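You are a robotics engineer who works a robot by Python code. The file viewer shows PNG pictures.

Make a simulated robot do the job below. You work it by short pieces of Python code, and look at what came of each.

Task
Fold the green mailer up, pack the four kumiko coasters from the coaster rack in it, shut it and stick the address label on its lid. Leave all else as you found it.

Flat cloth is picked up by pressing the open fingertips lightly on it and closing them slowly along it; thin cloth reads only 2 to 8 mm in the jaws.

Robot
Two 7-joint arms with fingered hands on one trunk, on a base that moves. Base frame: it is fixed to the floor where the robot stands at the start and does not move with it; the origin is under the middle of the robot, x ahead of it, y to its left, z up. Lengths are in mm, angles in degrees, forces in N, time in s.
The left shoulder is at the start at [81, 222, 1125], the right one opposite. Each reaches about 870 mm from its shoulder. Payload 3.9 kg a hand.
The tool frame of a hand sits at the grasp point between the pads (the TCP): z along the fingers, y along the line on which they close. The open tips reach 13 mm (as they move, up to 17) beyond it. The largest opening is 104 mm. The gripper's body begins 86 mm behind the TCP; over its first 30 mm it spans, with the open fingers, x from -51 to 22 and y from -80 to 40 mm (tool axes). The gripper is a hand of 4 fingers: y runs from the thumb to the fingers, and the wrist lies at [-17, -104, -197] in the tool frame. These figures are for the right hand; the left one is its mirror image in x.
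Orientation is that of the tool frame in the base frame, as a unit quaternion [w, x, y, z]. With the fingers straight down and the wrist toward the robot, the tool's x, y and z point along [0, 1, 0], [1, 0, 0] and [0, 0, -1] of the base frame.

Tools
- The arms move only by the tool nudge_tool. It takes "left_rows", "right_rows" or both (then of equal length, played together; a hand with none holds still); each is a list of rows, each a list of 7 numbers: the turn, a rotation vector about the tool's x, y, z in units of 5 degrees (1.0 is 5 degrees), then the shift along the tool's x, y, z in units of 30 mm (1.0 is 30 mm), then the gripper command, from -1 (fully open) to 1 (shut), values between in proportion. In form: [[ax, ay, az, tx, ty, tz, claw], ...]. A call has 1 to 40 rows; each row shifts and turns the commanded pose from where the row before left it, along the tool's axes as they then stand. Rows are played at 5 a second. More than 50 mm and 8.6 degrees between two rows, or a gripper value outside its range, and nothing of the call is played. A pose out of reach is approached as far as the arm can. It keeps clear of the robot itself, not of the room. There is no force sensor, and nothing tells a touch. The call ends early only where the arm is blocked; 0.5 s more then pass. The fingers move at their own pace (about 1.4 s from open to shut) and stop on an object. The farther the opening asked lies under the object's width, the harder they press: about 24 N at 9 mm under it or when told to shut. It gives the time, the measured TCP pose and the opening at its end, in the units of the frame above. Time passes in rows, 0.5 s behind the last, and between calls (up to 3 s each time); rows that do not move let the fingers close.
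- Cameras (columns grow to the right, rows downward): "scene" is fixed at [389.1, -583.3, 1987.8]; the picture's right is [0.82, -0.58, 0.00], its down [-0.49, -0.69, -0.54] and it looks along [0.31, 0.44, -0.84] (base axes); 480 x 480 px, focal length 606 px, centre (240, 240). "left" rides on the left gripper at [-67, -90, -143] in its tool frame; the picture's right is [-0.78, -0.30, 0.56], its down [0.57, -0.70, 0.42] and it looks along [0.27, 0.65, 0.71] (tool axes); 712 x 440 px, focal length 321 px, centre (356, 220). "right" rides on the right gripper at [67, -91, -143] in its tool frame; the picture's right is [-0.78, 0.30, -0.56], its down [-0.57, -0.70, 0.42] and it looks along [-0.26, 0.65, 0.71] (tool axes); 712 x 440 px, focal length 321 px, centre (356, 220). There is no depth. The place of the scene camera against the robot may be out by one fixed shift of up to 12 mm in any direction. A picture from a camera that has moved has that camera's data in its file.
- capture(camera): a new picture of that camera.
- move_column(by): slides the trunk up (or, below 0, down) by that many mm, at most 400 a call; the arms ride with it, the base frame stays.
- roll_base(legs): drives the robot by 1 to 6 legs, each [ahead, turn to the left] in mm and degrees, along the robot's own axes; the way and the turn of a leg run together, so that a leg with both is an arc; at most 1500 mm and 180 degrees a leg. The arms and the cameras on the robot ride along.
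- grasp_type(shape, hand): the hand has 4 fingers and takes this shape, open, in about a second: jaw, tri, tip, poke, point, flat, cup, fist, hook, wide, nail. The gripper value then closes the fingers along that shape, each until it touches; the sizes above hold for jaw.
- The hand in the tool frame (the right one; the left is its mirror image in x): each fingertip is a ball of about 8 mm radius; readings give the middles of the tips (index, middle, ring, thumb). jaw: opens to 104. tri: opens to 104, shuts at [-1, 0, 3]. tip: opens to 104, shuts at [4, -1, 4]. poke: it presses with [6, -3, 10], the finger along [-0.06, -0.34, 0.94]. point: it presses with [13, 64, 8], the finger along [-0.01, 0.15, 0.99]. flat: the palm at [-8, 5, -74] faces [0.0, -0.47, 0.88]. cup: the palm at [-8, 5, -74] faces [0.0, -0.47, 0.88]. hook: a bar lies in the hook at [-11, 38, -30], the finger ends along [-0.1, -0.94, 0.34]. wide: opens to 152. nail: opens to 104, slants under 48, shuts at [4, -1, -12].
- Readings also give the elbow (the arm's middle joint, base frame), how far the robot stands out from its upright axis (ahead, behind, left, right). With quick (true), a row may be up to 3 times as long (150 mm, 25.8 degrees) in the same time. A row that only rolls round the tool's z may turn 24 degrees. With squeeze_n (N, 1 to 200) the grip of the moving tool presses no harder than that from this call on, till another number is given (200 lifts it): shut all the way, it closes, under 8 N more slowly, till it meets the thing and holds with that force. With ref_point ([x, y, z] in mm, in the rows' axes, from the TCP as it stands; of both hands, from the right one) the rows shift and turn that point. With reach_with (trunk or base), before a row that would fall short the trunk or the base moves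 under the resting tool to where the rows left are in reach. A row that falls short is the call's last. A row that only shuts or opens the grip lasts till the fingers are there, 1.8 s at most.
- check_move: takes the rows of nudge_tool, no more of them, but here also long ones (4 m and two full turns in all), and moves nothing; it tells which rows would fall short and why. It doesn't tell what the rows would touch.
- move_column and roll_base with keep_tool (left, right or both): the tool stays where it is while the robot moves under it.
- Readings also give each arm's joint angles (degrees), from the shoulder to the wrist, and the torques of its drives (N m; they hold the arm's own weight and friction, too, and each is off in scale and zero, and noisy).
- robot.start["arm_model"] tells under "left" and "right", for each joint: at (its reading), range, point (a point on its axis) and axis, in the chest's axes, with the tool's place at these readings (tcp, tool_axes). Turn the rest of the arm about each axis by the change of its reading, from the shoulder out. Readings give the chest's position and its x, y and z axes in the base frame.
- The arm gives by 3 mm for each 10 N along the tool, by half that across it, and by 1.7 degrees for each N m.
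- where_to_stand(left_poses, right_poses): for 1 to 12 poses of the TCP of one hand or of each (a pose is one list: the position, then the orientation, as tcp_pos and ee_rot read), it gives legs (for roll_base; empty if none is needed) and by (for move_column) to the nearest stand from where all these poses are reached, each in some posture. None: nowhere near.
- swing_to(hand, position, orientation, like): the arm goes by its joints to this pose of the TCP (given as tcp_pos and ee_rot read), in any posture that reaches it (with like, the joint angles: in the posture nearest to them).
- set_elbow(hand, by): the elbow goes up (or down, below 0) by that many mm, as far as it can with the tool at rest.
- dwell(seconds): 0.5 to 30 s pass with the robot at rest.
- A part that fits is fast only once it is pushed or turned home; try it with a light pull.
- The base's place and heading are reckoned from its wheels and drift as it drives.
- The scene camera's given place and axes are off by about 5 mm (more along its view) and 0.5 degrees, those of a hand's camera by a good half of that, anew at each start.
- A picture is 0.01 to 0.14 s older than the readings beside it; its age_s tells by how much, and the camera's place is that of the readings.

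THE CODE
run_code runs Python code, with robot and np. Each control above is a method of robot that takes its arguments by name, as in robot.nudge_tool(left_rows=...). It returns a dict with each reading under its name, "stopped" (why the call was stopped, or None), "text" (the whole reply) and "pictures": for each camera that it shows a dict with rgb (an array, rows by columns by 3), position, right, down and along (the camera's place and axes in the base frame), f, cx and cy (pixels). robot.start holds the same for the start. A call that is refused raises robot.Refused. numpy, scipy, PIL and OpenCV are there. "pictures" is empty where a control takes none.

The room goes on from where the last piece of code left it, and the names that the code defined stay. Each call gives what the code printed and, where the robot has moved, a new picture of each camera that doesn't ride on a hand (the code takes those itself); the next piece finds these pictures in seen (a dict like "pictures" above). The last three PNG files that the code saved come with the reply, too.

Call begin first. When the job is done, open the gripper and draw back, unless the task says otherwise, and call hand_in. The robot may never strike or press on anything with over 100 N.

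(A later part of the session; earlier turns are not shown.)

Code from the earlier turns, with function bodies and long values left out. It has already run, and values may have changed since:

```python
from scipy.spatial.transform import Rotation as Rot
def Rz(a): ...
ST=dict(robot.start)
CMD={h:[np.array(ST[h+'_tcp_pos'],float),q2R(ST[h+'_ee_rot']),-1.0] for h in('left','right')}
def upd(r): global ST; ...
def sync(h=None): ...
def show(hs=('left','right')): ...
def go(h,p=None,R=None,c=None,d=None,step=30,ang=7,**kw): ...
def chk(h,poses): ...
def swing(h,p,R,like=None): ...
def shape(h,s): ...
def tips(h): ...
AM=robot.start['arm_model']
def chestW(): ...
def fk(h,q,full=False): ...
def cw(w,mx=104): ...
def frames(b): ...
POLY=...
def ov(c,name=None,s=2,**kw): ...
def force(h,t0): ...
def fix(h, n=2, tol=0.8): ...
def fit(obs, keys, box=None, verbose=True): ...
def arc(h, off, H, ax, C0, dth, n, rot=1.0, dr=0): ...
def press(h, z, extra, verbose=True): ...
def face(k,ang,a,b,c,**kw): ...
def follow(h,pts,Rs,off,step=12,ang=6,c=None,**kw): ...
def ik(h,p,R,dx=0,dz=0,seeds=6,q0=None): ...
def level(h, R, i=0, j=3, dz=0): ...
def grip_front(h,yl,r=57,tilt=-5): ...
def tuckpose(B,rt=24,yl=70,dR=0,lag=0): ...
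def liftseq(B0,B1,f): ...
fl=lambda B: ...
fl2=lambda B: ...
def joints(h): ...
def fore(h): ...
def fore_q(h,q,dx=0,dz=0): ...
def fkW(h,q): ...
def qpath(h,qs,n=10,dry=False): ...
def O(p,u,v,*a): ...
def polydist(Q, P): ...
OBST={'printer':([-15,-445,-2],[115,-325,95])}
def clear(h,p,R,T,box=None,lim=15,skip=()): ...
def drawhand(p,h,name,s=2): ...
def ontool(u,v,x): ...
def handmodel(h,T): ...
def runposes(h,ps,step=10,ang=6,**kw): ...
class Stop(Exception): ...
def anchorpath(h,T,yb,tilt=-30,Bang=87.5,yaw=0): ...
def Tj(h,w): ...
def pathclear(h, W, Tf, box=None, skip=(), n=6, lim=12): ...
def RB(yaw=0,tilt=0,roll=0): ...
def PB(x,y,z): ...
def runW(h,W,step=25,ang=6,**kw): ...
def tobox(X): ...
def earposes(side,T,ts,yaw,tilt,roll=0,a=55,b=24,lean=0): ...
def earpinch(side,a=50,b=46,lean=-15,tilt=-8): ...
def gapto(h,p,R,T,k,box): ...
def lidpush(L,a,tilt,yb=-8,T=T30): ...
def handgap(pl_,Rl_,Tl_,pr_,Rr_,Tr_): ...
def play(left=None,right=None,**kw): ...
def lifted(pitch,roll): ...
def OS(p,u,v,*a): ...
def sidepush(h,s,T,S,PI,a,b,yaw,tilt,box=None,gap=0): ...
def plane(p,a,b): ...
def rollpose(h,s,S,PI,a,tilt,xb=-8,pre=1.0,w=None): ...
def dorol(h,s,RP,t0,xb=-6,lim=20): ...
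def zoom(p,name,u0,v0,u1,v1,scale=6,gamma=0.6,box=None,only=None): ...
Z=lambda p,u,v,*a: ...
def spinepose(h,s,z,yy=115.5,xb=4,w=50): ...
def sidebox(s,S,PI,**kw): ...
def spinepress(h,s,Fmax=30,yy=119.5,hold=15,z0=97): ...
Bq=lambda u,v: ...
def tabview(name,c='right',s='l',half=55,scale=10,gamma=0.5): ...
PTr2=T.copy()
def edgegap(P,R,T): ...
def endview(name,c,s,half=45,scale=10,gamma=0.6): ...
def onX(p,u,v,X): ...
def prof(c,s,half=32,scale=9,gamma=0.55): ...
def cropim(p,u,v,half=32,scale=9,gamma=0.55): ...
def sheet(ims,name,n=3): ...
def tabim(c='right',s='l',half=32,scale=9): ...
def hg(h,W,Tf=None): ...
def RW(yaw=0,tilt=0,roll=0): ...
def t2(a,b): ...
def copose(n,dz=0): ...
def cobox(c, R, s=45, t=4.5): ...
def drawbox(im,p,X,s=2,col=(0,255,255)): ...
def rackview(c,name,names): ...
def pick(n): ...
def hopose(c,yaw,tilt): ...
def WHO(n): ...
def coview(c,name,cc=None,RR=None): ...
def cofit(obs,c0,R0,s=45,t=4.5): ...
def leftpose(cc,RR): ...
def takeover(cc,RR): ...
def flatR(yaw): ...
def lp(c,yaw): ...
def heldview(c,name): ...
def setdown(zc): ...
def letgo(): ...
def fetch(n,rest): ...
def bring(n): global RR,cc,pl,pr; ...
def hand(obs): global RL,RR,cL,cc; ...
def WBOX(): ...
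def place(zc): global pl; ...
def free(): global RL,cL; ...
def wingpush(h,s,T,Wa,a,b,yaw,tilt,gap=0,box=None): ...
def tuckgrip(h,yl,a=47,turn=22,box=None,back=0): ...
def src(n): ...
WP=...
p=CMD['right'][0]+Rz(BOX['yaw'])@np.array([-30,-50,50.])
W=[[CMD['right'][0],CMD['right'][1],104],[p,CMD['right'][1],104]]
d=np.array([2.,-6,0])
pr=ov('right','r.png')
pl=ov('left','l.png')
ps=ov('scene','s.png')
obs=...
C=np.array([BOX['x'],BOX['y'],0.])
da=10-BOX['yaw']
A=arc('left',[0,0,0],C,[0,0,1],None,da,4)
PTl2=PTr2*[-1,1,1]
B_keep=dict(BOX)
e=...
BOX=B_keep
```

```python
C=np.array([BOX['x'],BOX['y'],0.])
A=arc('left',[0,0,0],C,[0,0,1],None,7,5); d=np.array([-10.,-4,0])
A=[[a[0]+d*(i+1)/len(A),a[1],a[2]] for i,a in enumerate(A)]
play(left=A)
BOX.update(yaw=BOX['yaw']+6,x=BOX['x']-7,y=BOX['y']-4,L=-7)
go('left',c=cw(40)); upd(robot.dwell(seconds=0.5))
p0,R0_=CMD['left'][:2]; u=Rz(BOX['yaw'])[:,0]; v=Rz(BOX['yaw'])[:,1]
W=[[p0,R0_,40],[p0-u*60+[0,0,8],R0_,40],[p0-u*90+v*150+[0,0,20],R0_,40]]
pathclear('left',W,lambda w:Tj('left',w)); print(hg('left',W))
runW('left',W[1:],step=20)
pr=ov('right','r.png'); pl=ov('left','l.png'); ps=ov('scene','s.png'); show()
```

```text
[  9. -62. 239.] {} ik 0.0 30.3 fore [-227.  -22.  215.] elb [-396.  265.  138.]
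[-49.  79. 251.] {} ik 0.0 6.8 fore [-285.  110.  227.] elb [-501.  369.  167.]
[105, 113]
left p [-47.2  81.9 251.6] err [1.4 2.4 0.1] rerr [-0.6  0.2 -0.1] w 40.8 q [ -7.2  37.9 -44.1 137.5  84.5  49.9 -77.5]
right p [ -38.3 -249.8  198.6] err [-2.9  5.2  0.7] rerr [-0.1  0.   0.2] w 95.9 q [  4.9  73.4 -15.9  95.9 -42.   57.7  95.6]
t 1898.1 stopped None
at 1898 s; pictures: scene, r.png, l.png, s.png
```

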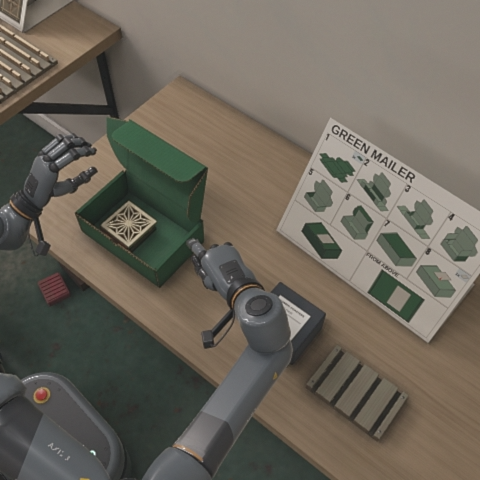

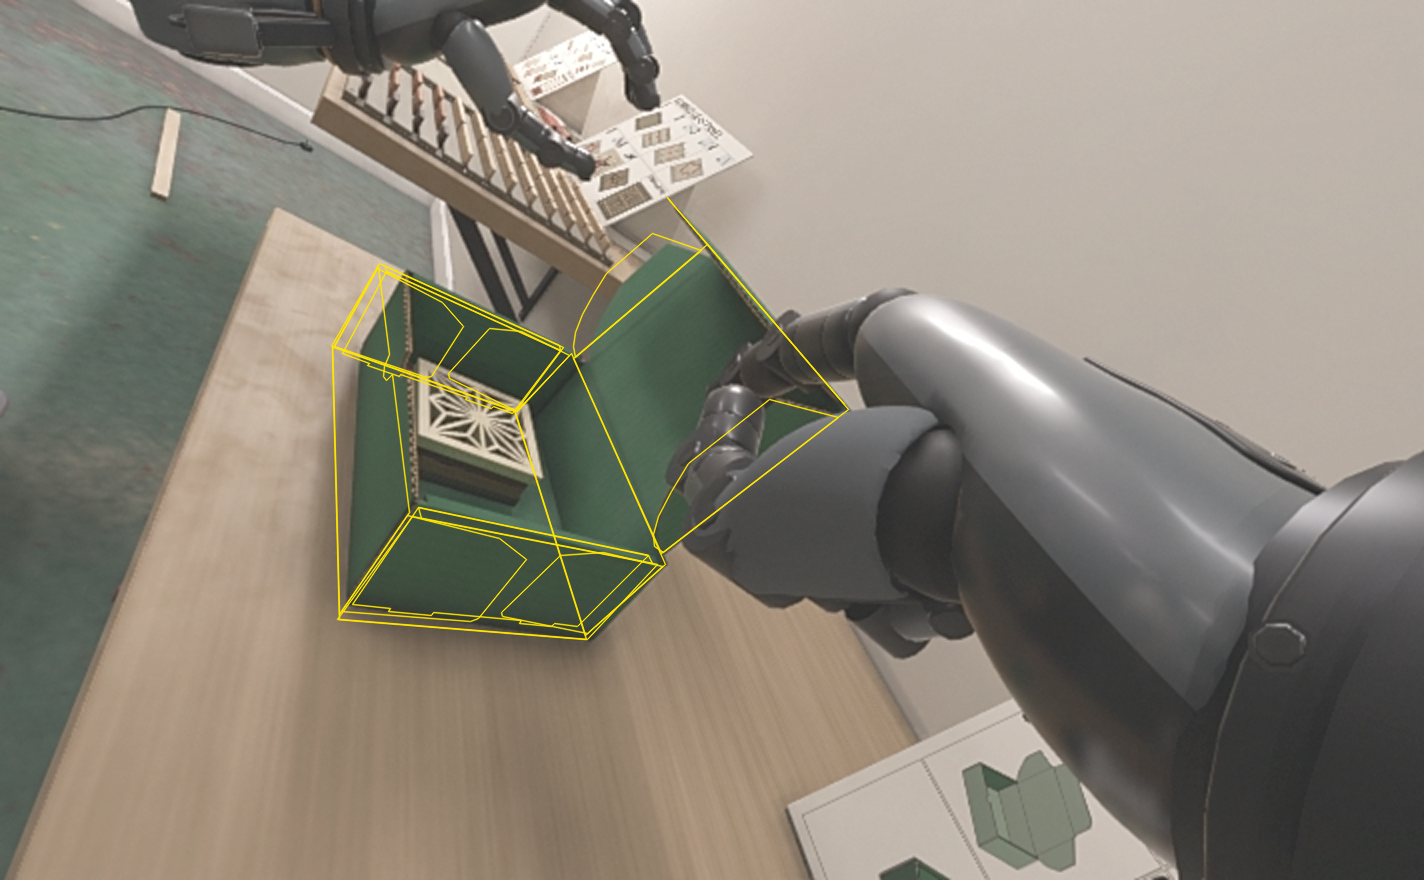

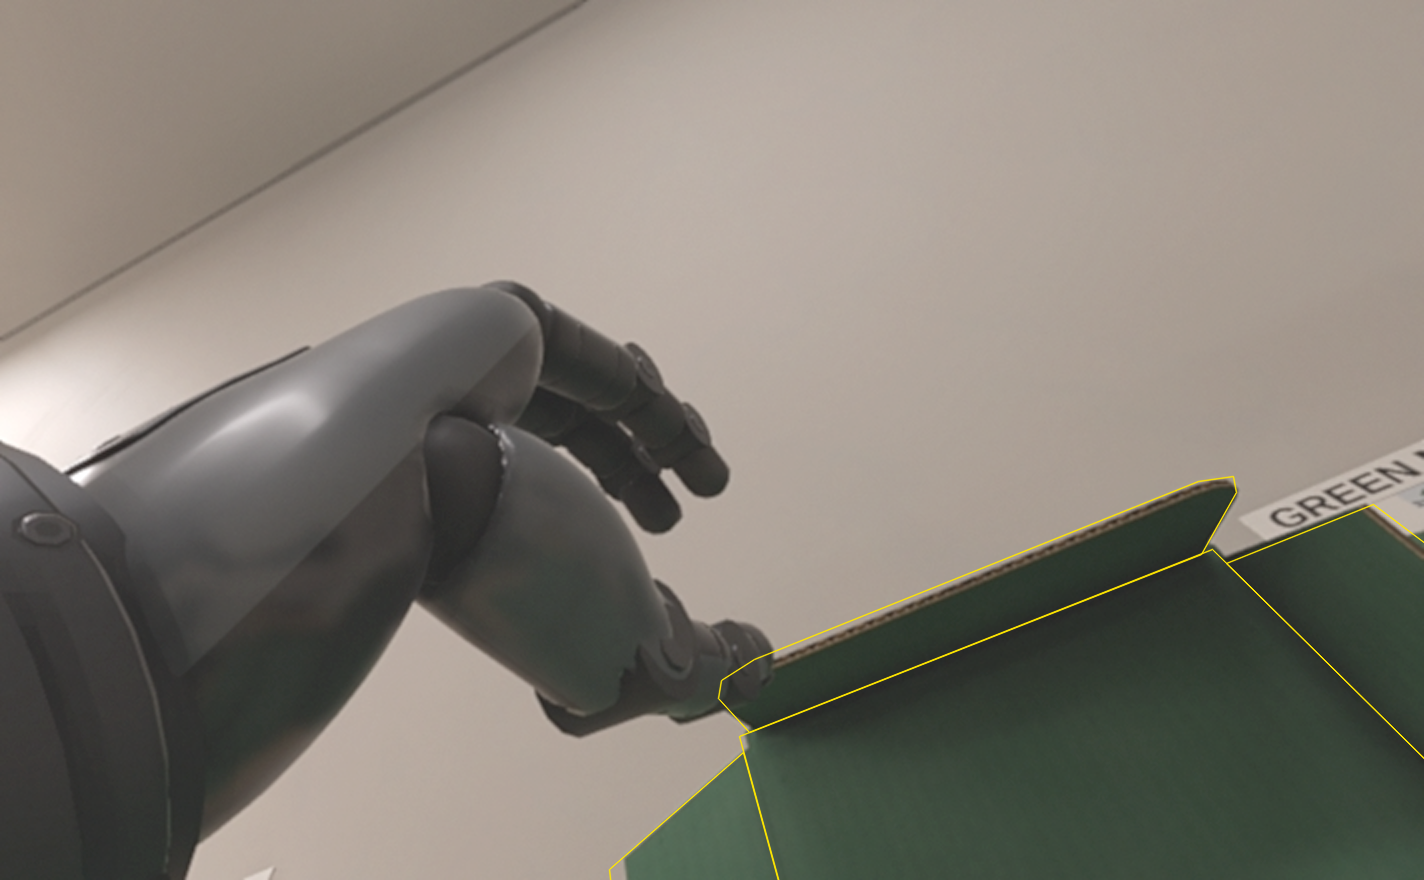

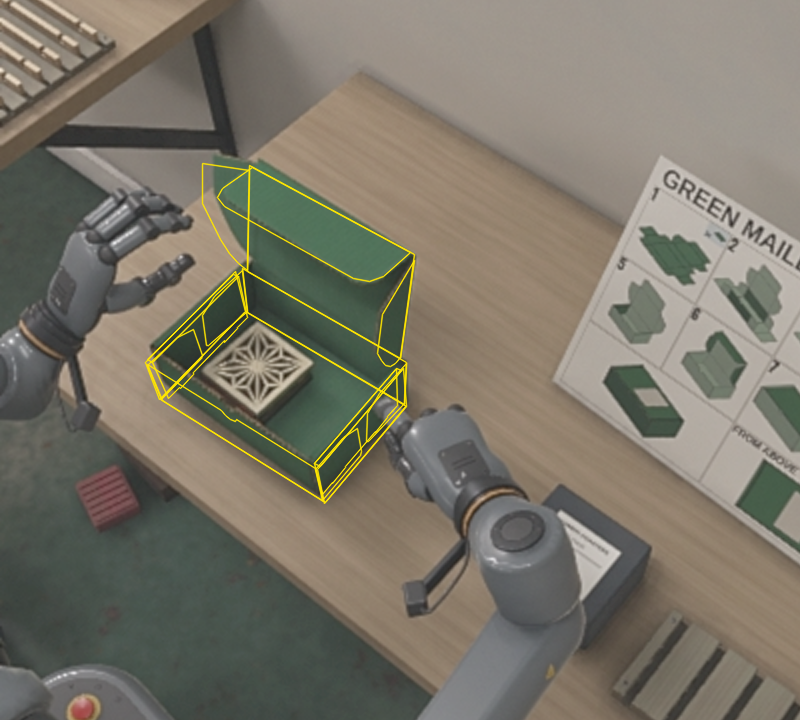

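```python
obs=[O(pr,345,615,'floor',-78,-122.2,-1.4),O(pr,588,638,'floor',78,-122.2,-1.4),O(pr,417,503,'F',76.5,120.8),O(pr,408,272,'F',76.5,-120.8),O(pr,362,352,'floor',-78,122.2,-1.4),O(pr,668,245,'Wl',67.5,-118.5),O(pr,850,410,'L',150.7,-109.7,-1.4),
O(pl,1210,551,'L',149.7,-109.7),O(pl,748,735,'L',148.3,109.7,1.4),O(pl,1368,507,'Wr',67.5,118.5),O(pl,625,862,'Wl',67.5,-118.5),O(pl,1228,481,'T',66,-92),
OS(ps,152,346,'F',76.5,-120.8),OS(ps,260,160,'L',149.7,109.7),OS(ps,215,155,'Wl',67.5,-118.5)]
print(POLY['Wl'])
BOX.update(fit(obs,['x','y','yaw','L','Wr','Wl','T']))
g=tuckgrip('right',72,a=45,turn=28)
u=Rz(BOX['yaw'])[:,0]; v=Rz(BOX['yaw'])[:,1]
gpre=[g[0]-u*70-v*120+[0,0,25],g[1]]
e=ik('right',gpre[0],gpre[1],seeds=1,q0=[4,6,-39,103,31,18,-22]); print('pre',gpre[0].round(),e[0],e[1].round(),e[2])
e=ik('right',gpre[0],gpre[1],seeds=1); print('pre from here',gpre[0].round(),e[0],e[1].round(),e[2])
q0=wingpush('left','l',PTl2,*WP[0],gap=14); q00=[q0[0]+Rz(BOX['yaw'])@np.array([-10,45,15.]),q0[1]]
qa=[PB(-20,255,200),RB(-85,-27)]
for q in (qa,q00,q0):
    e=ik('left',q[0],q[1],seeds=1,q0=[28.6,58.5,-33.5,71.4,-48.3,68.7,88.6]); print(q[0].round(),e[0],e[1].round(),e[2],[x.round() for x in fore_q('left',e[1])])
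print(OBST)
```

```text
[(0, -2), (14, -4), (28, -12), (42, -25), (55, -43), (67.5, -63), (67.5, -118.5), (0, -142.5)]
{'x': -7.2, 'y': 11.0, 'yaw': 7.2, 'L': -4.4, 'Wr': 82.1, 'Wl': -0.1, 'T': 94.7} res [-0.1 -3.1  2.4  2.4  0.7  0.8 -1.6 -0.7 -2.7 -1.3 -0.4 -1.3  1.4 -0.2  3.4 -3.7  0.2 -0.1  0.8  2.3  1.6 -0.7 -3.3  3.2 -0.6  0.8 -1.1 -0.5 -0.7 -0.4]
pre [ -3. -38. 253.] 0.0 [ -7.  22. -32. 119.  23.  21.  -6.] 24.9
pre from here [ -3. -38. 253.] 0.0 [-11.   8. -26. 111. -16.  24.  26.] 31.5
[-59. 261. 200.] 0.0 [  5.  73. -14.  94. -43.  67.  93.] 47.8 [array([-84., 470., 273.]), array([-421.,  498.,  327.])]
[ 96. 292. 148.] 0.0 [ 59.  49. -75.  24. -20.  93.  65.] 22.0 [array([ 79., 498., 225.]), array([-221.,  381.,  342.])]
[111. 248. 133.] 0.0 [ 61.  44. -79.  22. -17.  89.  66.] 20.4 [array([ 95., 455., 210.]), array([-209.,  358.,  335.])]
{'printer': ([-20, -450, -2], [120, -318, 97]), 'bench': ([-225, 512, -10], [440, 1200, 52]), 'tray': ([-210, 550, 40], [190, 1200, 85])}
at 1898 s; pictures: none, as the robot has not moved
```

```python
sync()
Rm=Rot.from_rotvec(Rot.from_matrix(qa[1]@CMD['left'][1].T).as_rotvec()*0.5).as_matrix()@CMD['left'][1]
WL=[[CMD['left'][0],CMD['left'][1],40],[np.array([-45,190,290.]),CMD['left'][1],40],[np.array([-50,230,270.]),Rm,40],[qa[0]+[0,0,20],qa[1],40]]
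pathclear('left',WL,lambda w:Tj('left',w)); print(chk('left',[[q[0],q[1],cw(40)] for q in WL[1:]]))
Rm=Rot.from_rotvec(Rot.from_matrix(gpre[1]@CMD['right'][1].T).as_rotvec()*0.5).as_matrix()@CMD['right'][1]
WRr=[[CMD['right'][0],CMD['right'][1],104],[np.array([-60,-250,260.]),CMD['right'][1],104],[np.array([-50,-170,275.]),Rm,104],[gpre[0]+[-15,0,0],gpre[1],104]]
pathclear('right',WRr,lambda w:Tj('right',w)); print(chk('right',[[q[0],q[1],-1] for q in WRr[1:]]))
```

```text
[-45. 190. 290.] {} ik 0.0 4.5 fore [-271.  175.  240.] elb [-596.  237.  155.]
[-50. 230. 270.] {} ik 0.0 11.0 fore [-240.  348.  265.] elb [-531.  503.  355.]
[-59. 261. 220.] {} ik 0.0 30.9 fore [-102.  414.  398.] elb [-427.  504.  344.]
every row is in reach
left fingertips at the last pose, as now bent (base frame): [[564.0, 374.0, 1030.0], [582.0, 382.0, 1030.0], [601.0, 392.0, 1034.0], [553.0, 425.0, 1005.0]]
{'stopped': None, 'text': 'every row is in reach\nleft fingertips at the last pose, as now bent (base frame): [[564.0, 374.0, 1030.0], [582.0, 382.0, 1030.0], [601.0, 392.0, 1034.0], [553.0, 425.0, 1005.0]]', 'every row is in reach': '', 'left fingertips at the last pose, as now bent (base frame)': [[564.0, 374.0, 1030.0], [582.0, 382.0, 1030.0], [601.0, 392.0, 1034.0], [553.0, 425.0, 1005.0]], 'pictures': {}}
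[ -60. -250.  260.] {} ik 0.0 41.3 fore [-105. -457.  330.] elb [-442. -505.  360.]
[ -50. -170.  275.] {} ik 0.0 25.8 fore [-169. -354.  237.] elb [-499. -441.  231.]
[-18. -38. 253.] {} ik 0.0 29.8 fore [-198. -113.  146.] elb [-515. -241.  131.]
every row is in reach
right fingertips at the last pose, as now bent (base frame): [[657.0, 128.0, 1116.0], [628.0, 69.0, 1052.0], [638.0, 52.0, 1049.0], [632.0, 112.0, 1087.0]]
{'stopped': None, 'text': 'every row is in reach\nright fingertips at the last pose, as now bent (base frame): [[657.0, 128.0, 1116.0], [628.0, 69.0, 1052.0], [638.0, 52.0, 1049.0], [632.0, 112.0, 1087.0]]', 'every row is in reach': '', 'right fingertips at the last pose, as now bent (base frame)': [[657.0, 128.0, 1116.0], [628.0, 69.0, 1052.0], [638.0, 52.0, 1049.0], [632.0, 112.0, 1087.0]], 'pictures': {}}
at 1898 s; pictures: scene
```

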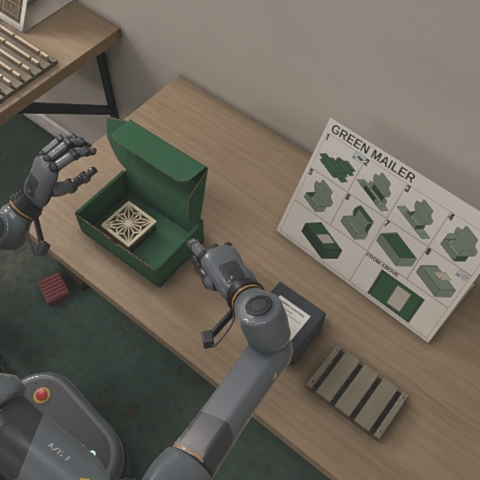

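```python
runW('left',WL[1:],step=25); shape('left','point')
runW('right',WRr[1:2],step=25); shape('right','jaw')
WRr[2][2]=WRr[3][2]=40
runW('right',WRr[2:],step=25)
sync(); show()
print(np.array(ST['left_fingertips']),PTl2)
PSl=[wingpush('left','l',PTl2,*w) for w in WP]
r=chk('left',[[q[0],q[1],-1] for q in [q00,q0]+PSl])
for q in [q00,q0]+PSl[::2]:
    e=ik('left',q[0],q[1],seeds=1); print(q[0].round(),e[0],e[1].round(),e[2],[x.round() for x in fore_q('left',e[1])])
pr=ov('right','r.png'); pl=ov('left','l.png')
```

```text
left p [-57.9 258.2 221.3] err [0. 0. 0.] rerr [0. 0. 0.] w 0.0 q [-51.  132.4  10.8 103.9  28.3  58.3  46. ]
right p [-15.2 -40.1 255.8] err [0. 0. 0.] rerr [0. 0. 0.] w 39.3 q [-15.4  -1.5 -20.3 109.7 -39.   30.7  42.8]
t 1909.7 stopped None
[[-13.6  63.4   0.3]
 [ 10.4  -6.6 -55.6]
 [ 30.1 -10.4 -62.3]
 [-19.3  30.3 -25.6]] [[-12.5  61.9  -0.4]
 [ 11.8  -8.  -55.6]
 [ 30.2  -9.1 -60.7]
 [-18.6  30.3 -25.5]]
left hand would fall short: row 1, 2, 3, 4, 5, 6, 7, 8, 9, 10, 11 (row 1: joint 1, 2 at its end (1 is at the shoulder); short by 118.0 mm and 7.0 degrees; another posture of the arm reaches the last pose; with reach_with the robot looks for a place from which the rows are in reach)
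left fingertips at the last pose, as now bent (base frame): [[678.0, 278.0, 976.0], [658.0, 369.0, 984.0], [672.0, 383.0, 987.0], [653.0, 313.0, 980.0]]
[ 96. 292. 148.] 88.0 [-66. 147.  20.  88.  42.  51.  35.] 0.0 [array([-60., 443., 299.]), array([-297.,  410.,  544.])]
[111. 248. 133.] 102.2 [-66. 147.  24.  93.  45.  43.  32.] 0.0 [array([-64., 400., 293.]), array([-296.,  408.,  545.])]
[ 98. 246. 135.] 93.1 [-66. 147.  24.  93.  44.  45.  33.] 0.0 [array([-66., 403., 291.]), array([-296.,  409.,  545.])]
[ 63. 239. 142.] 63.9 [-66. 147.  22.  95.  46.  47.  34.] 0.0 [array([-76., 401., 282.]), array([-296.,  409.,  544.])]
[ 38. 218. 145.] 41.8 [-66. 147.  23.  99.  51.  46.  32.] 0.0 [array([-91., 384., 271.]), array([-296.,  409.,  544.])]
[ 27. 192. 143.] 37.3 [-66. 147.  24. 105.  60.  44.  26.] 0.0 [array([-110.,  356.,  262.]), array([-296.,  408.,  545.])]
[ 30. 169. 142.] 44.3 [-66. 147.  26. 108.  65.  41.  22.] 0.0 [array([-115.,  333.,  264.]), array([-295.,  407.,  545.])]
at 1910 s; pictures: scene, r.png, l.png
```

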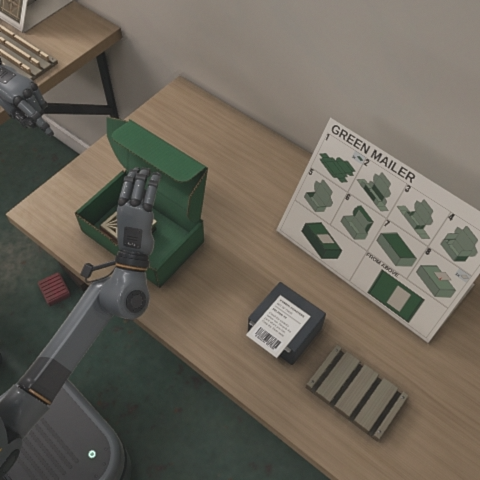

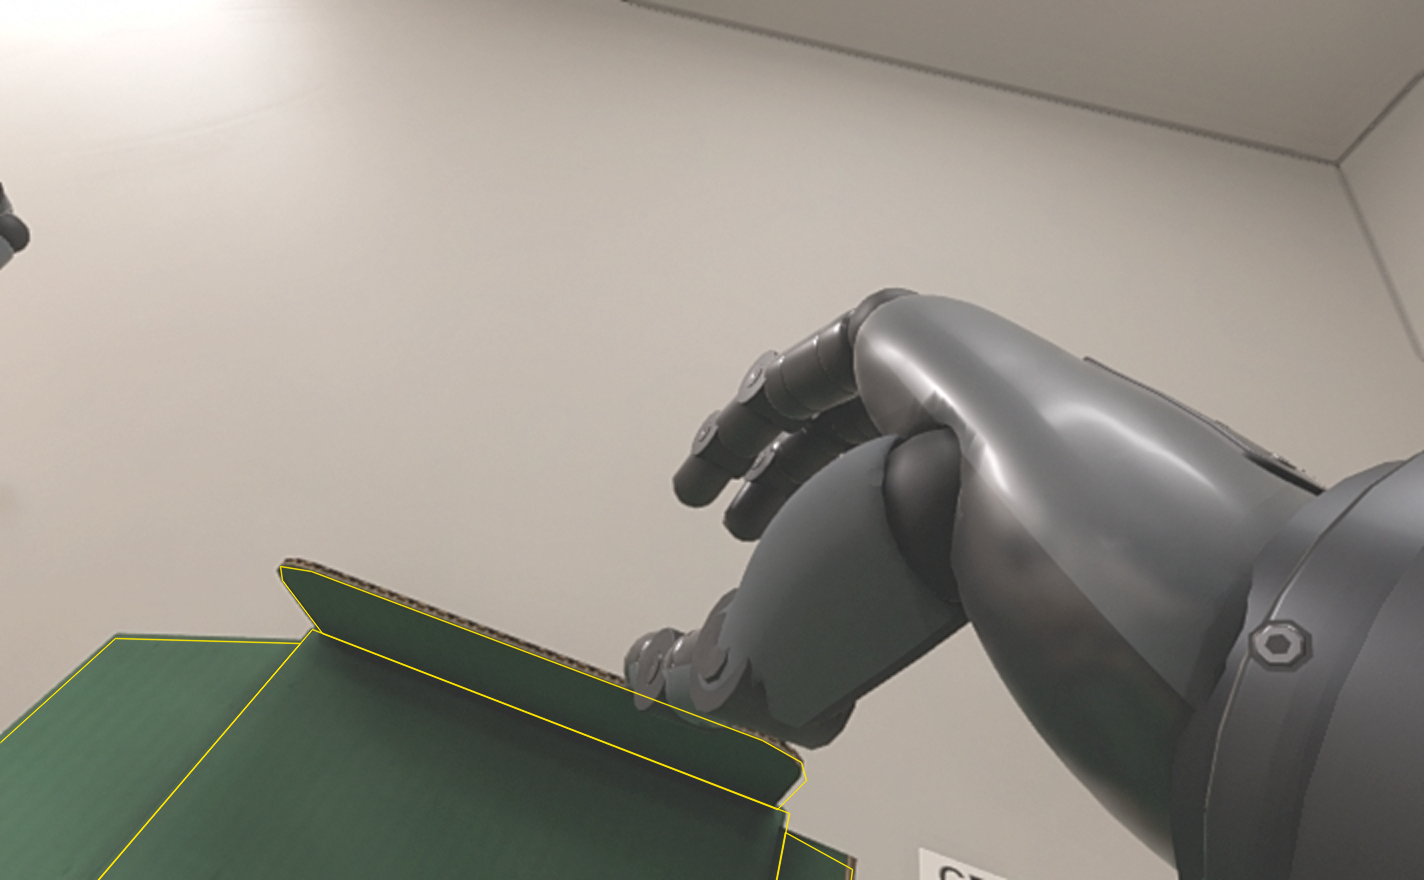

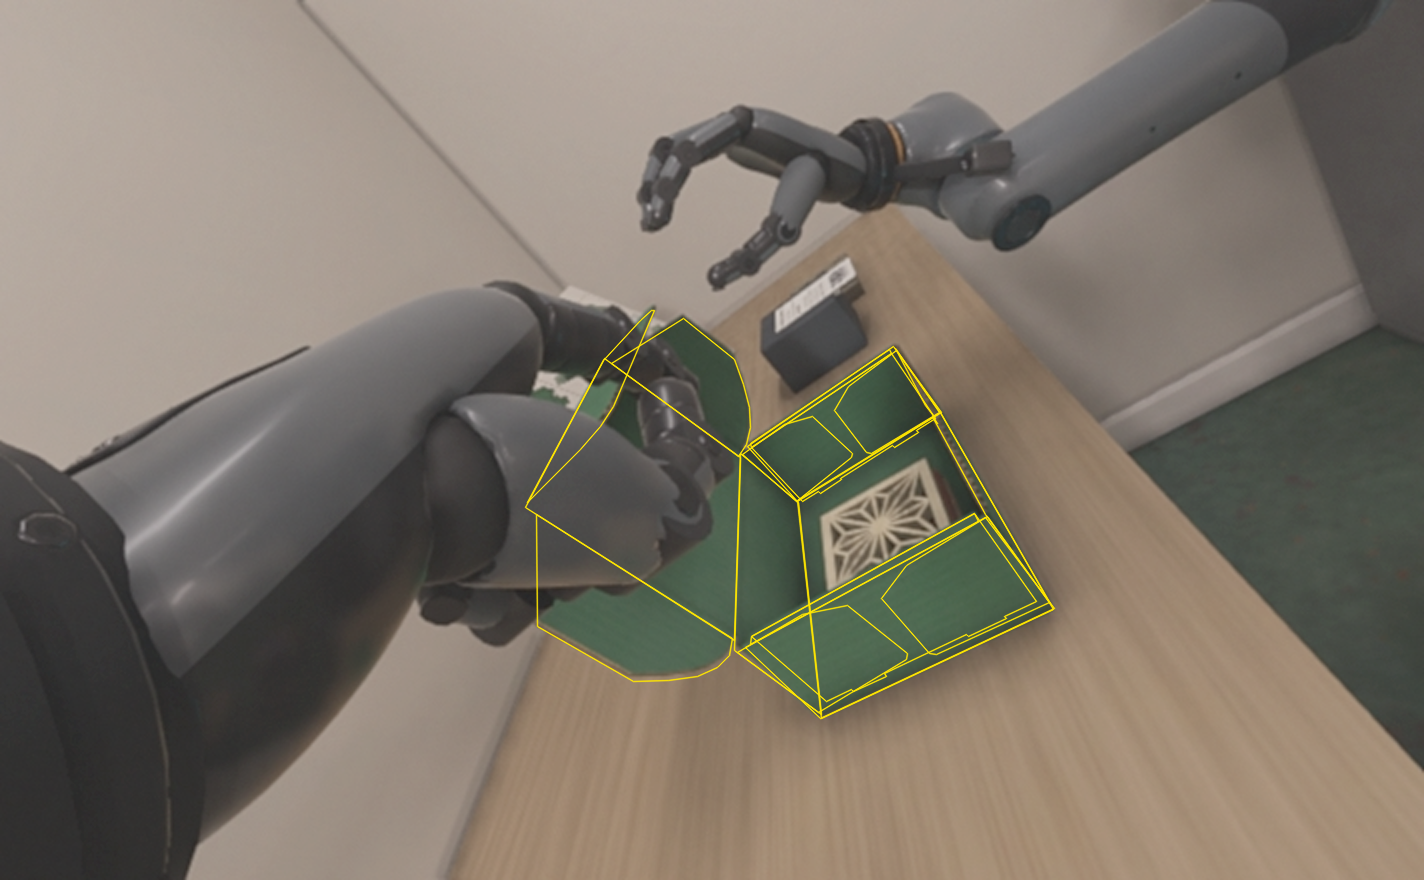

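```python
print([x.round() for x in fore_q('left',np.array(ST['left_joint angles']))])
r=upd(robot.set_elbow(hand='left',by=-200)); sync(); show()
print([x.round() for x in fore_q('left',np.array(ST['left_joint angles']))])
r=chk('left',[[q[0],q[1],-1] for q in [q00,q0]+PSl])
```

```text
[array([-128.,  450.,  309.]), array([-364.,  452.,  557.])]
left p [-57.8 259.2 220.7] err [0. 0. 0.] rerr [0. 0. 0.] w 0.0 q [-61.7 126.   25.2 101.5  18.3  56.4  52.9]
right p [-14.7 -40.3 255.9] err [0. 0. 0.] rerr [0. 0. 0.] w 39.3 q [-15.3  -1.3 -20.3 109.9 -39.1  30.4  43.1]
t 1910.5 stopped None
[array([-123.,  455.,  303.]), array([-379.,  472.,  530.])]
left hand would fall short: row 1, 2, 3, 4, 5, 6, 7, 8, 9, 10, 11 (row 1: joint 1, 2 at its end (1 is at the shoulder); short by 118.0 mm and 7.0 degrees; another posture of the arm reaches the last pose; with reach_with the robot looks for a place from which the rows are in reach)
left fingertips at the last pose, as now bent (base frame): [[677.0, 277.0, 977.0], [657.0, 367.0, 984.0], [672.0, 381.0, 987.0], [653.0, 311.0, 980.0]]
at 1911 s; pictures: scene
```

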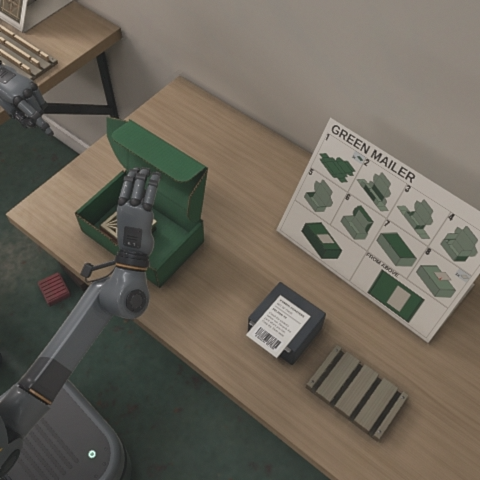

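```python
pA=np.array([-70,290,310.]); RA=CMD['left'][1]
eA=ik('left',pA,RA,seeds=1); eB=ik('left',pA,RA,seeds=1,q0=[5,73,-14,94,-43,67,93]); print(eA[0],eA[1].round(),eB[0],eB[1].round())
cp,cR=chestW()
for t in np.linspace(0,1,7):
    q=eA[1]+(eB[1]-eA[1])*t; P_,Q_=fk('left',q); print((cR@P_+cp).round(),[x.round() for x in fore_q('left',q)],clear('left',cR@P_+cp,cR@Q_,PTl2))
r=chk('left',[[pA,RA,-1]])
```

```text
0.0 [-41. 113.  20. 100.   1.  64.  74.] 0.0 [  2.  81.  -1.  96. -37.  74. 101.]
[-70. 290. 310.] [array([-116.,  493.,  385.]), array([-432.,  494.,  516.])] {}
[-75. 305. 319.] [array([-121.,  508.,  395.]), array([-447.,  502.,  498.])] {}
[-80. 314. 323.] [array([-124.,  518.,  398.]), array([-457.,  509.,  476.])] {}
[-81. 318. 323.] [array([-122.,  523.,  397.]), array([-460.,  514.,  451.])] {}
[-81. 315. 320.] [array([-116.,  522.,  393.]), array([-457.,  516.,  425.])] {}
[-77. 306. 315.] [array([-104.,  514.,  388.]), array([-446.,  515.,  398.])] {}
[-70. 290. 310.] [array([-88., 500., 385.]), array([-430.,  511.,  373.])] {}
every row is in reach
left fingertips at the last pose, as now bent (base frame): [[555.0, 374.0, 1139.0], [543.0, 464.0, 1157.0], [558.0, 476.0, 1161.0], [533.0, 410.0, 1147.0]]
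at 1911 s; pictures: scene
```

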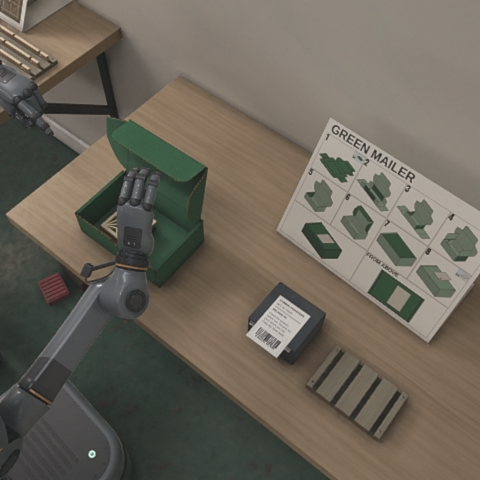

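```python
go('left',p=pA,step=25)
swing('left',pA+[0,0,-5],RA,like=eB[1]); sync(); show()
r=chk('left',[[q[0],q[1],-1] for q in [q00,q0]+PSl])
```

```text
left p [-69.3 291.3 306.2] err [0. 0. 0.] rerr [0. 0. 0.] w 0.0 q [  1.5  82.8  -1.3  96.2 -35.2  72.8  99.3]
right p [-15.2 -40.5 256.4] err [0. 0. 0.] rerr [0. 0. 0.] w 39.3 q [-15.1  -0.5 -20.8 110.4 -38.   29.6  42.3]
t 1913.7 stopped None
every row is in reach
left fingertips at the last pose, as now bent (base frame): [[679.0, 275.0, 976.0], [659.0, 365.0, 983.0], [673.0, 379.0, 986.0], [654.0, 309.0, 979.0]]
at 1914 s; pictures: scene
```

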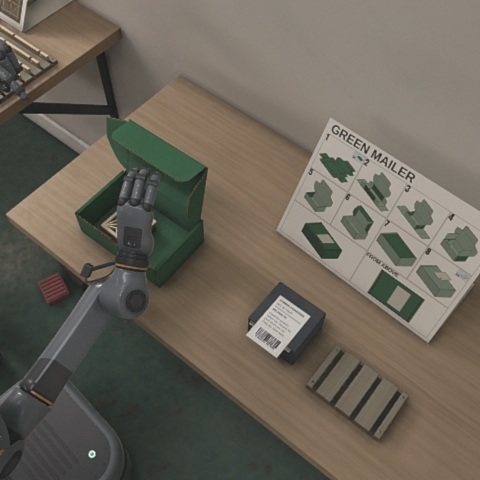

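```python
g=tuckgrip('right',72,a=45,turn=28); g[0]=g[0]+[0,0,1.5]
W=[[CMD['right'][0],CMD['right'][1],40],[g[0]-u*62-v*15+[0,0,8],g[1],40],[g[0],g[1],40]]
pathclear('right',W,lambda w:Tj('right',w)); print(hg('right',W))
runW('right',W[1:2],step=20); fix('right'); runW('right',W[2:],step=12); fix('right')
go('right',c=1,squeeze_n=24); upd(robot.dwell(seconds=0.5))
f=frames(BOX)['T']; print('tips in T frame',((tips('right')-f[:3,3])@f[:3,:3]).round(1))
W=[[CMD['left'][0],CMD['left'][1],104],[q00[0]+[-40,10,60],q00[1],104],[q00[0],q00[1],104],[q0[0],q0[1],104]]
pathclear('left',W,lambda w:PTl2); print(hg('left',W,lambda w:PTl2))
runposes('left',W[1:3],step=20)
pr=ov('right','r.png'); pl=ov('left','l.png'); show()
```

```text
[ -8.  67. 238.] {} ik 0.0 20.3 fore [-201.   -9.  150.] elb [-490. -191.  126.]
[ 52.  90. 230.] {} ik 0.0 18.6 fore [-145.   12.  149.] elb [-426. -183.  129.]
[165, 165]
tips in T frame [[46.3 79.8 -7.6]
 [39.  62.4 -8.2]
 [34.3 44.  -8.9]
 [44.6 71.2  5.6]]
[ 56. 302. 208.] {} ik 0.0 23.9 fore [ 54. 511. 281.] elb [-275.  437.  340.]
[ 96. 292. 148.] {} ik 0.0 20.5 fore [ 79. 498. 225.] elb [-219.  377.  342.]
[111. 248. 133.] {} ik 0.0 19.8 fore [ 94. 454. 210.] elb [-208.  356.  338.]
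[131, 129, 112]
left p [ 94.6 287.9 144.8] err [-1.3 -3.6 -2.8] rerr [-0.5  0.1 -0.3] w 0.0 q [ 55.1  42.5 -44.5  17.4 -48.5  97.6  67.4]
right p [ 51.3  89.3 229.7] err [-0.3 -0.3 -0.2] rerr [ 0.2  0.  -0.2] w 0.0 q [  3.8  -2.5 -34.9  93.7   6.8  23.2  -3.9]
t 1924.7 stopped None
at 1925 s; pictures: scene, r.png, l.png
```

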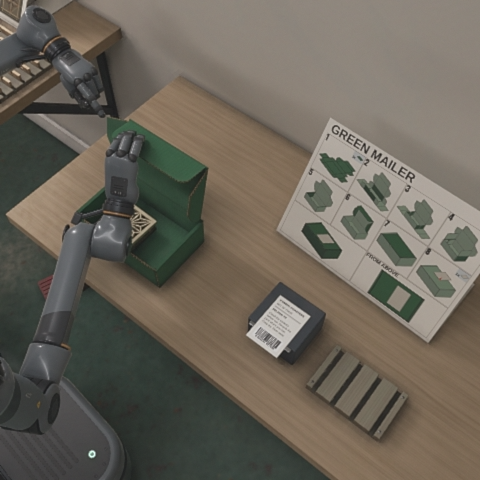

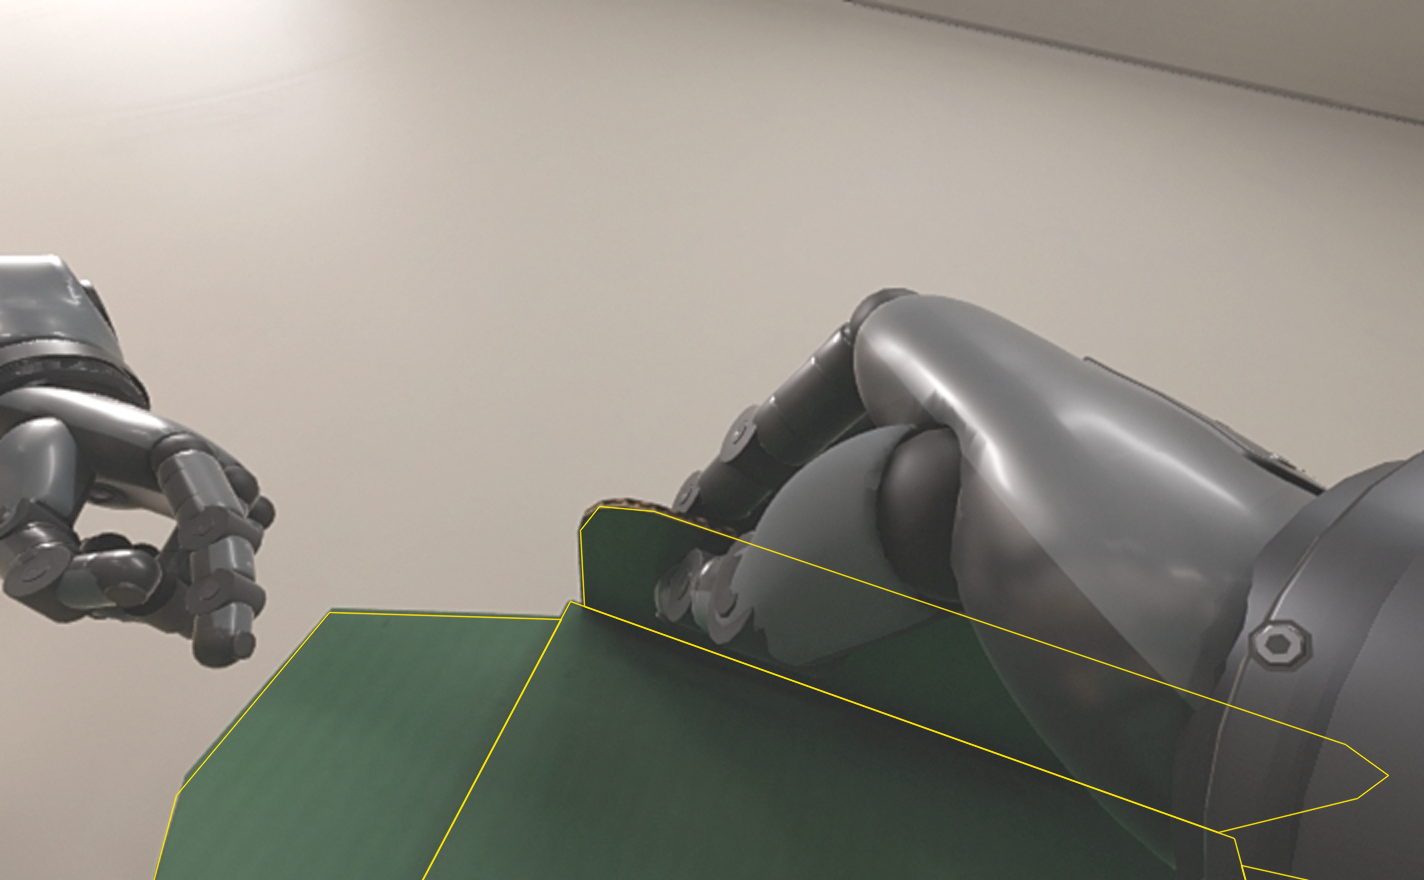

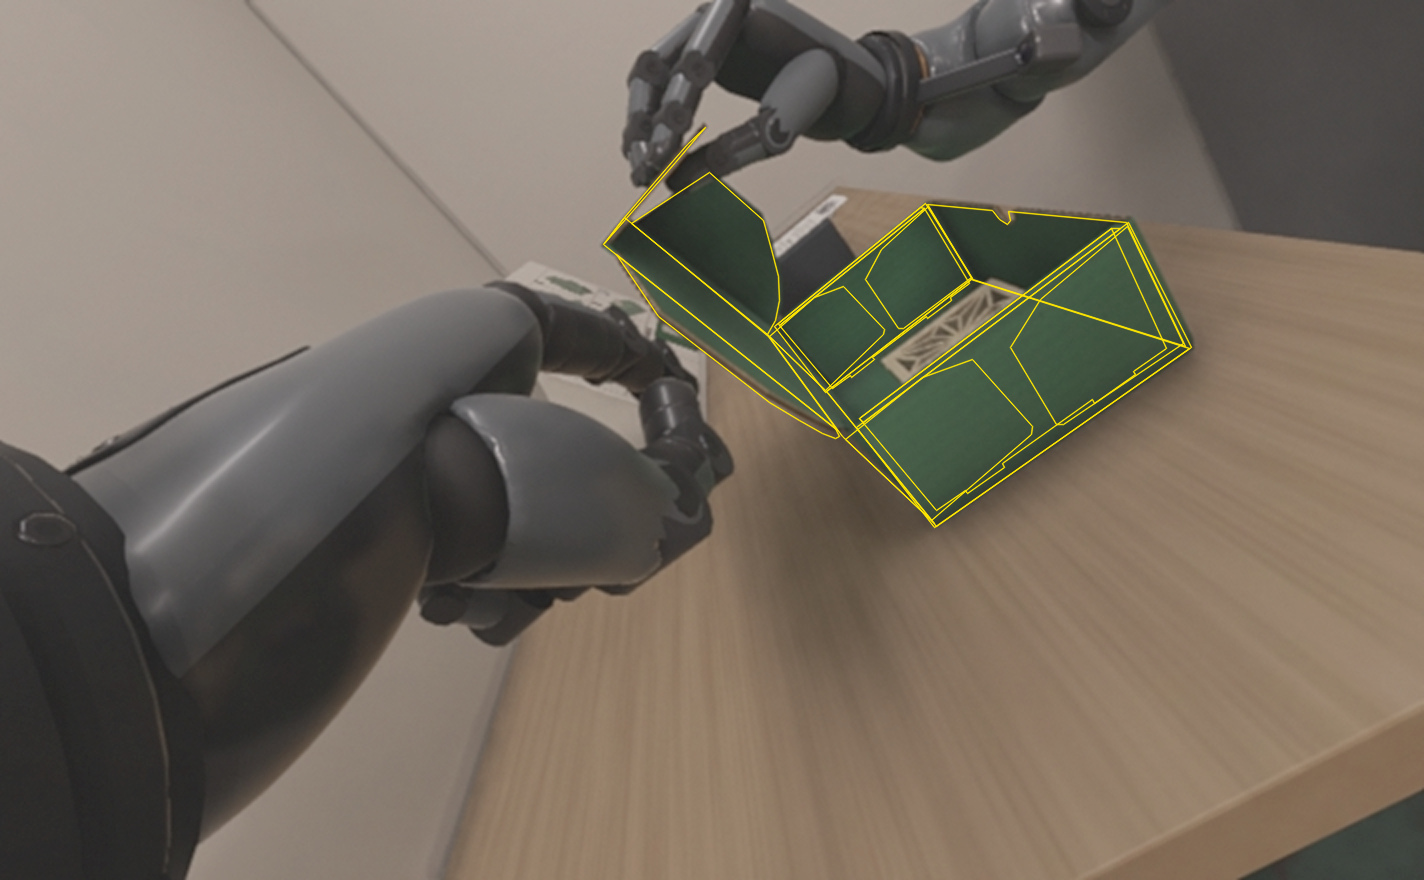

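```python
q0=wingpush('left','l',PTl2,*WP[0],gap=10)
fix('left'); runposes('left',[[q0[0]+v*35,q0[1]],q0],step=10); fix('left')
tq0=np.array(ST['right_joint torques'])
runposes('left',PSl[:4],step=5)
print('FR',force('right',tq0))
pr=ov('right','r.png',box=PSl[3][2]); pl=ov('left','l.png',box=PSl[3][2]); show()
```

```text
FR [-2.6 -1.2 -0.5]
left p [ 48.9 231.  142.6] err [ 0.   0.9 -1.4] rerr [-0.2  0.4 -0.1] w 95.9 q [ 53.5  71.2 -79.9  72.2 -11.   60.3  69.7]
right p [ 50.8  87.4 228.9] err [-0.9 -2.2 -1. ] rerr [0.2 0.1 0.2] w 0.0 q [  3.8  -2.1 -35.   94.    6.9  23.1  -3.5]
t 1931.8 stopped None
at 1932 s; pictures: scene, r.png, l.png
```

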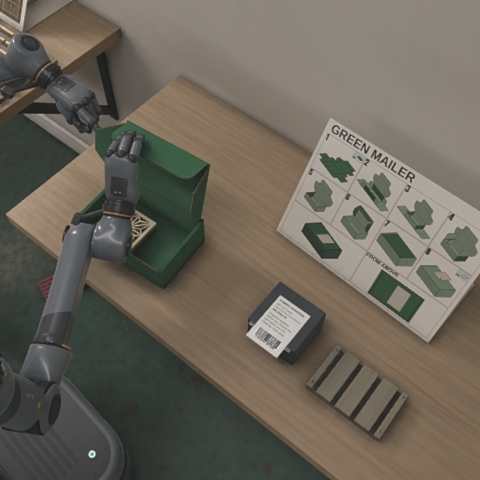

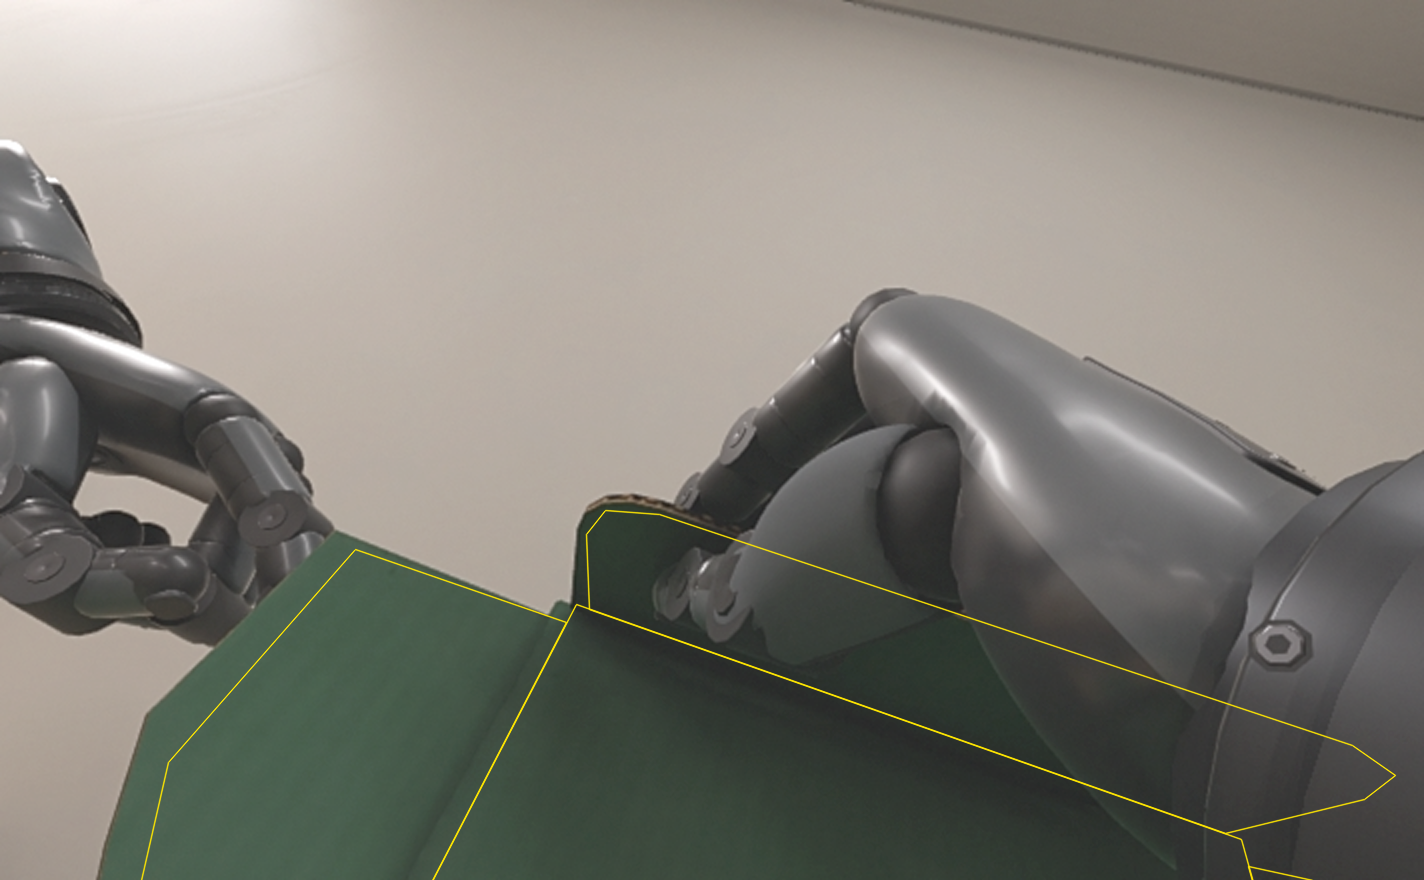

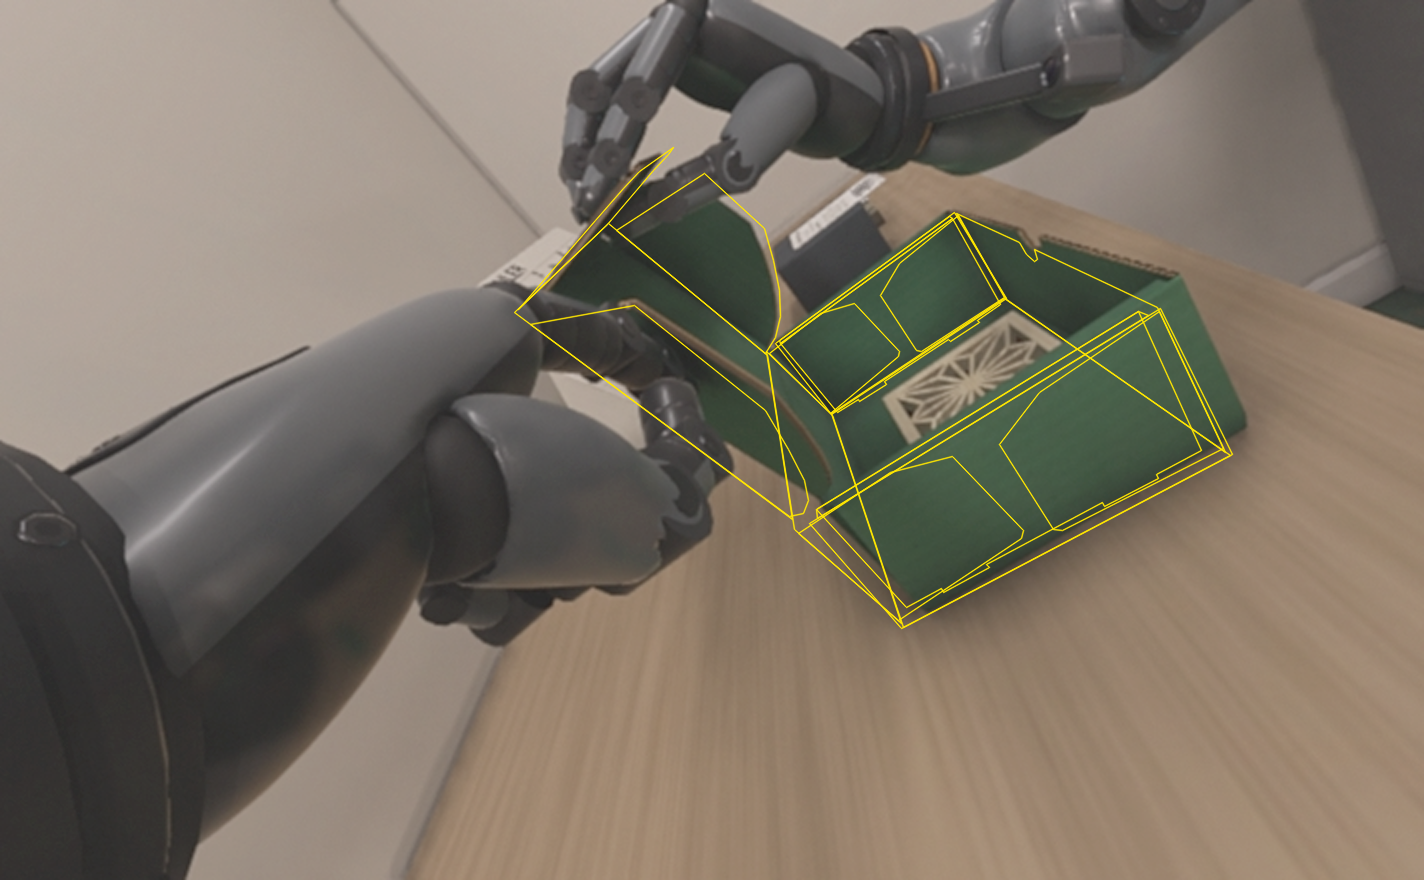

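```python
obs=[O(pl,1247,423,'floor',-78,122.2,-1.4),O(pl,910,603,'floor',78,122.2,-1.4),O(pl,1180,274,'F',76.5,-120.8),O(pl,950,210,'F',76.5,120.8),O(pl,634,302,'Wl',67.5,-118.5),O(pl,767,388,'Wl',67.5,-63),
O(pr,334,531,'Wl',67.5,-118.5),O(pr,146,716,'Wl',67.5,-63),O(pr,557,601,'L',149.7,109.7)]
BOX.update(fit(obs,['x','y','z','yaw','roll','pitch','L','Wl'],dict(BOX,Wl=40,pitch=0)))
PSl=[wingpush('left','l',PTl2,*w) for w in WP]
print(CMD['left'][0].round(),[q[0].round() for q in PSl[3:]])
runposes('left',PSl[3:6],step=5)
pr=ov('right','r.png',box=PSl[5][2]); pl=ov('left','l.png',box=PSl[5][2]); show()
```

```text
{'x': -10.0, 'y': 0.4, 'z': 4.6, 'yaw': 11.9, 'roll': -1.8, 'pitch': -2.6, 'L': -13.7, 'Wl': 38.3} res [-1.7  1.2  5.7  1.8  2.9  1.1 -3.5 -2.  -4.  -0.4  3.7  1.9  1.8 -2.   1.2  2.4  0.7 -2.5]
[ 49. 230. 144.] [array([ 35., 230., 149.]), array([ 25., 218., 151.]), array([ 20., 204., 152.]), array([ 17., 190., 152.]), array([ 18., 178., 150.]), array([ 21., 168., 150.])]
left p [ 19.9 204.  149.8] err [ 0.4  0.4 -2. ] rerr [-0.2  0.3 -0.2] w 95.9 q [ 44.4  79.8 -73.6  92.   -5.3  42.8  68.2]
right p [ 51.   87.2 228.8] err [-0.7 -2.4 -1.1] rerr [0.3 0.1 0.2] w 0.0 q [  3.8  -2.1 -35.   94.    6.9  23.1  -3.5]
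t 1934.6 stopped None
at 1935 s; pictures: scene, r.png, l.png
```

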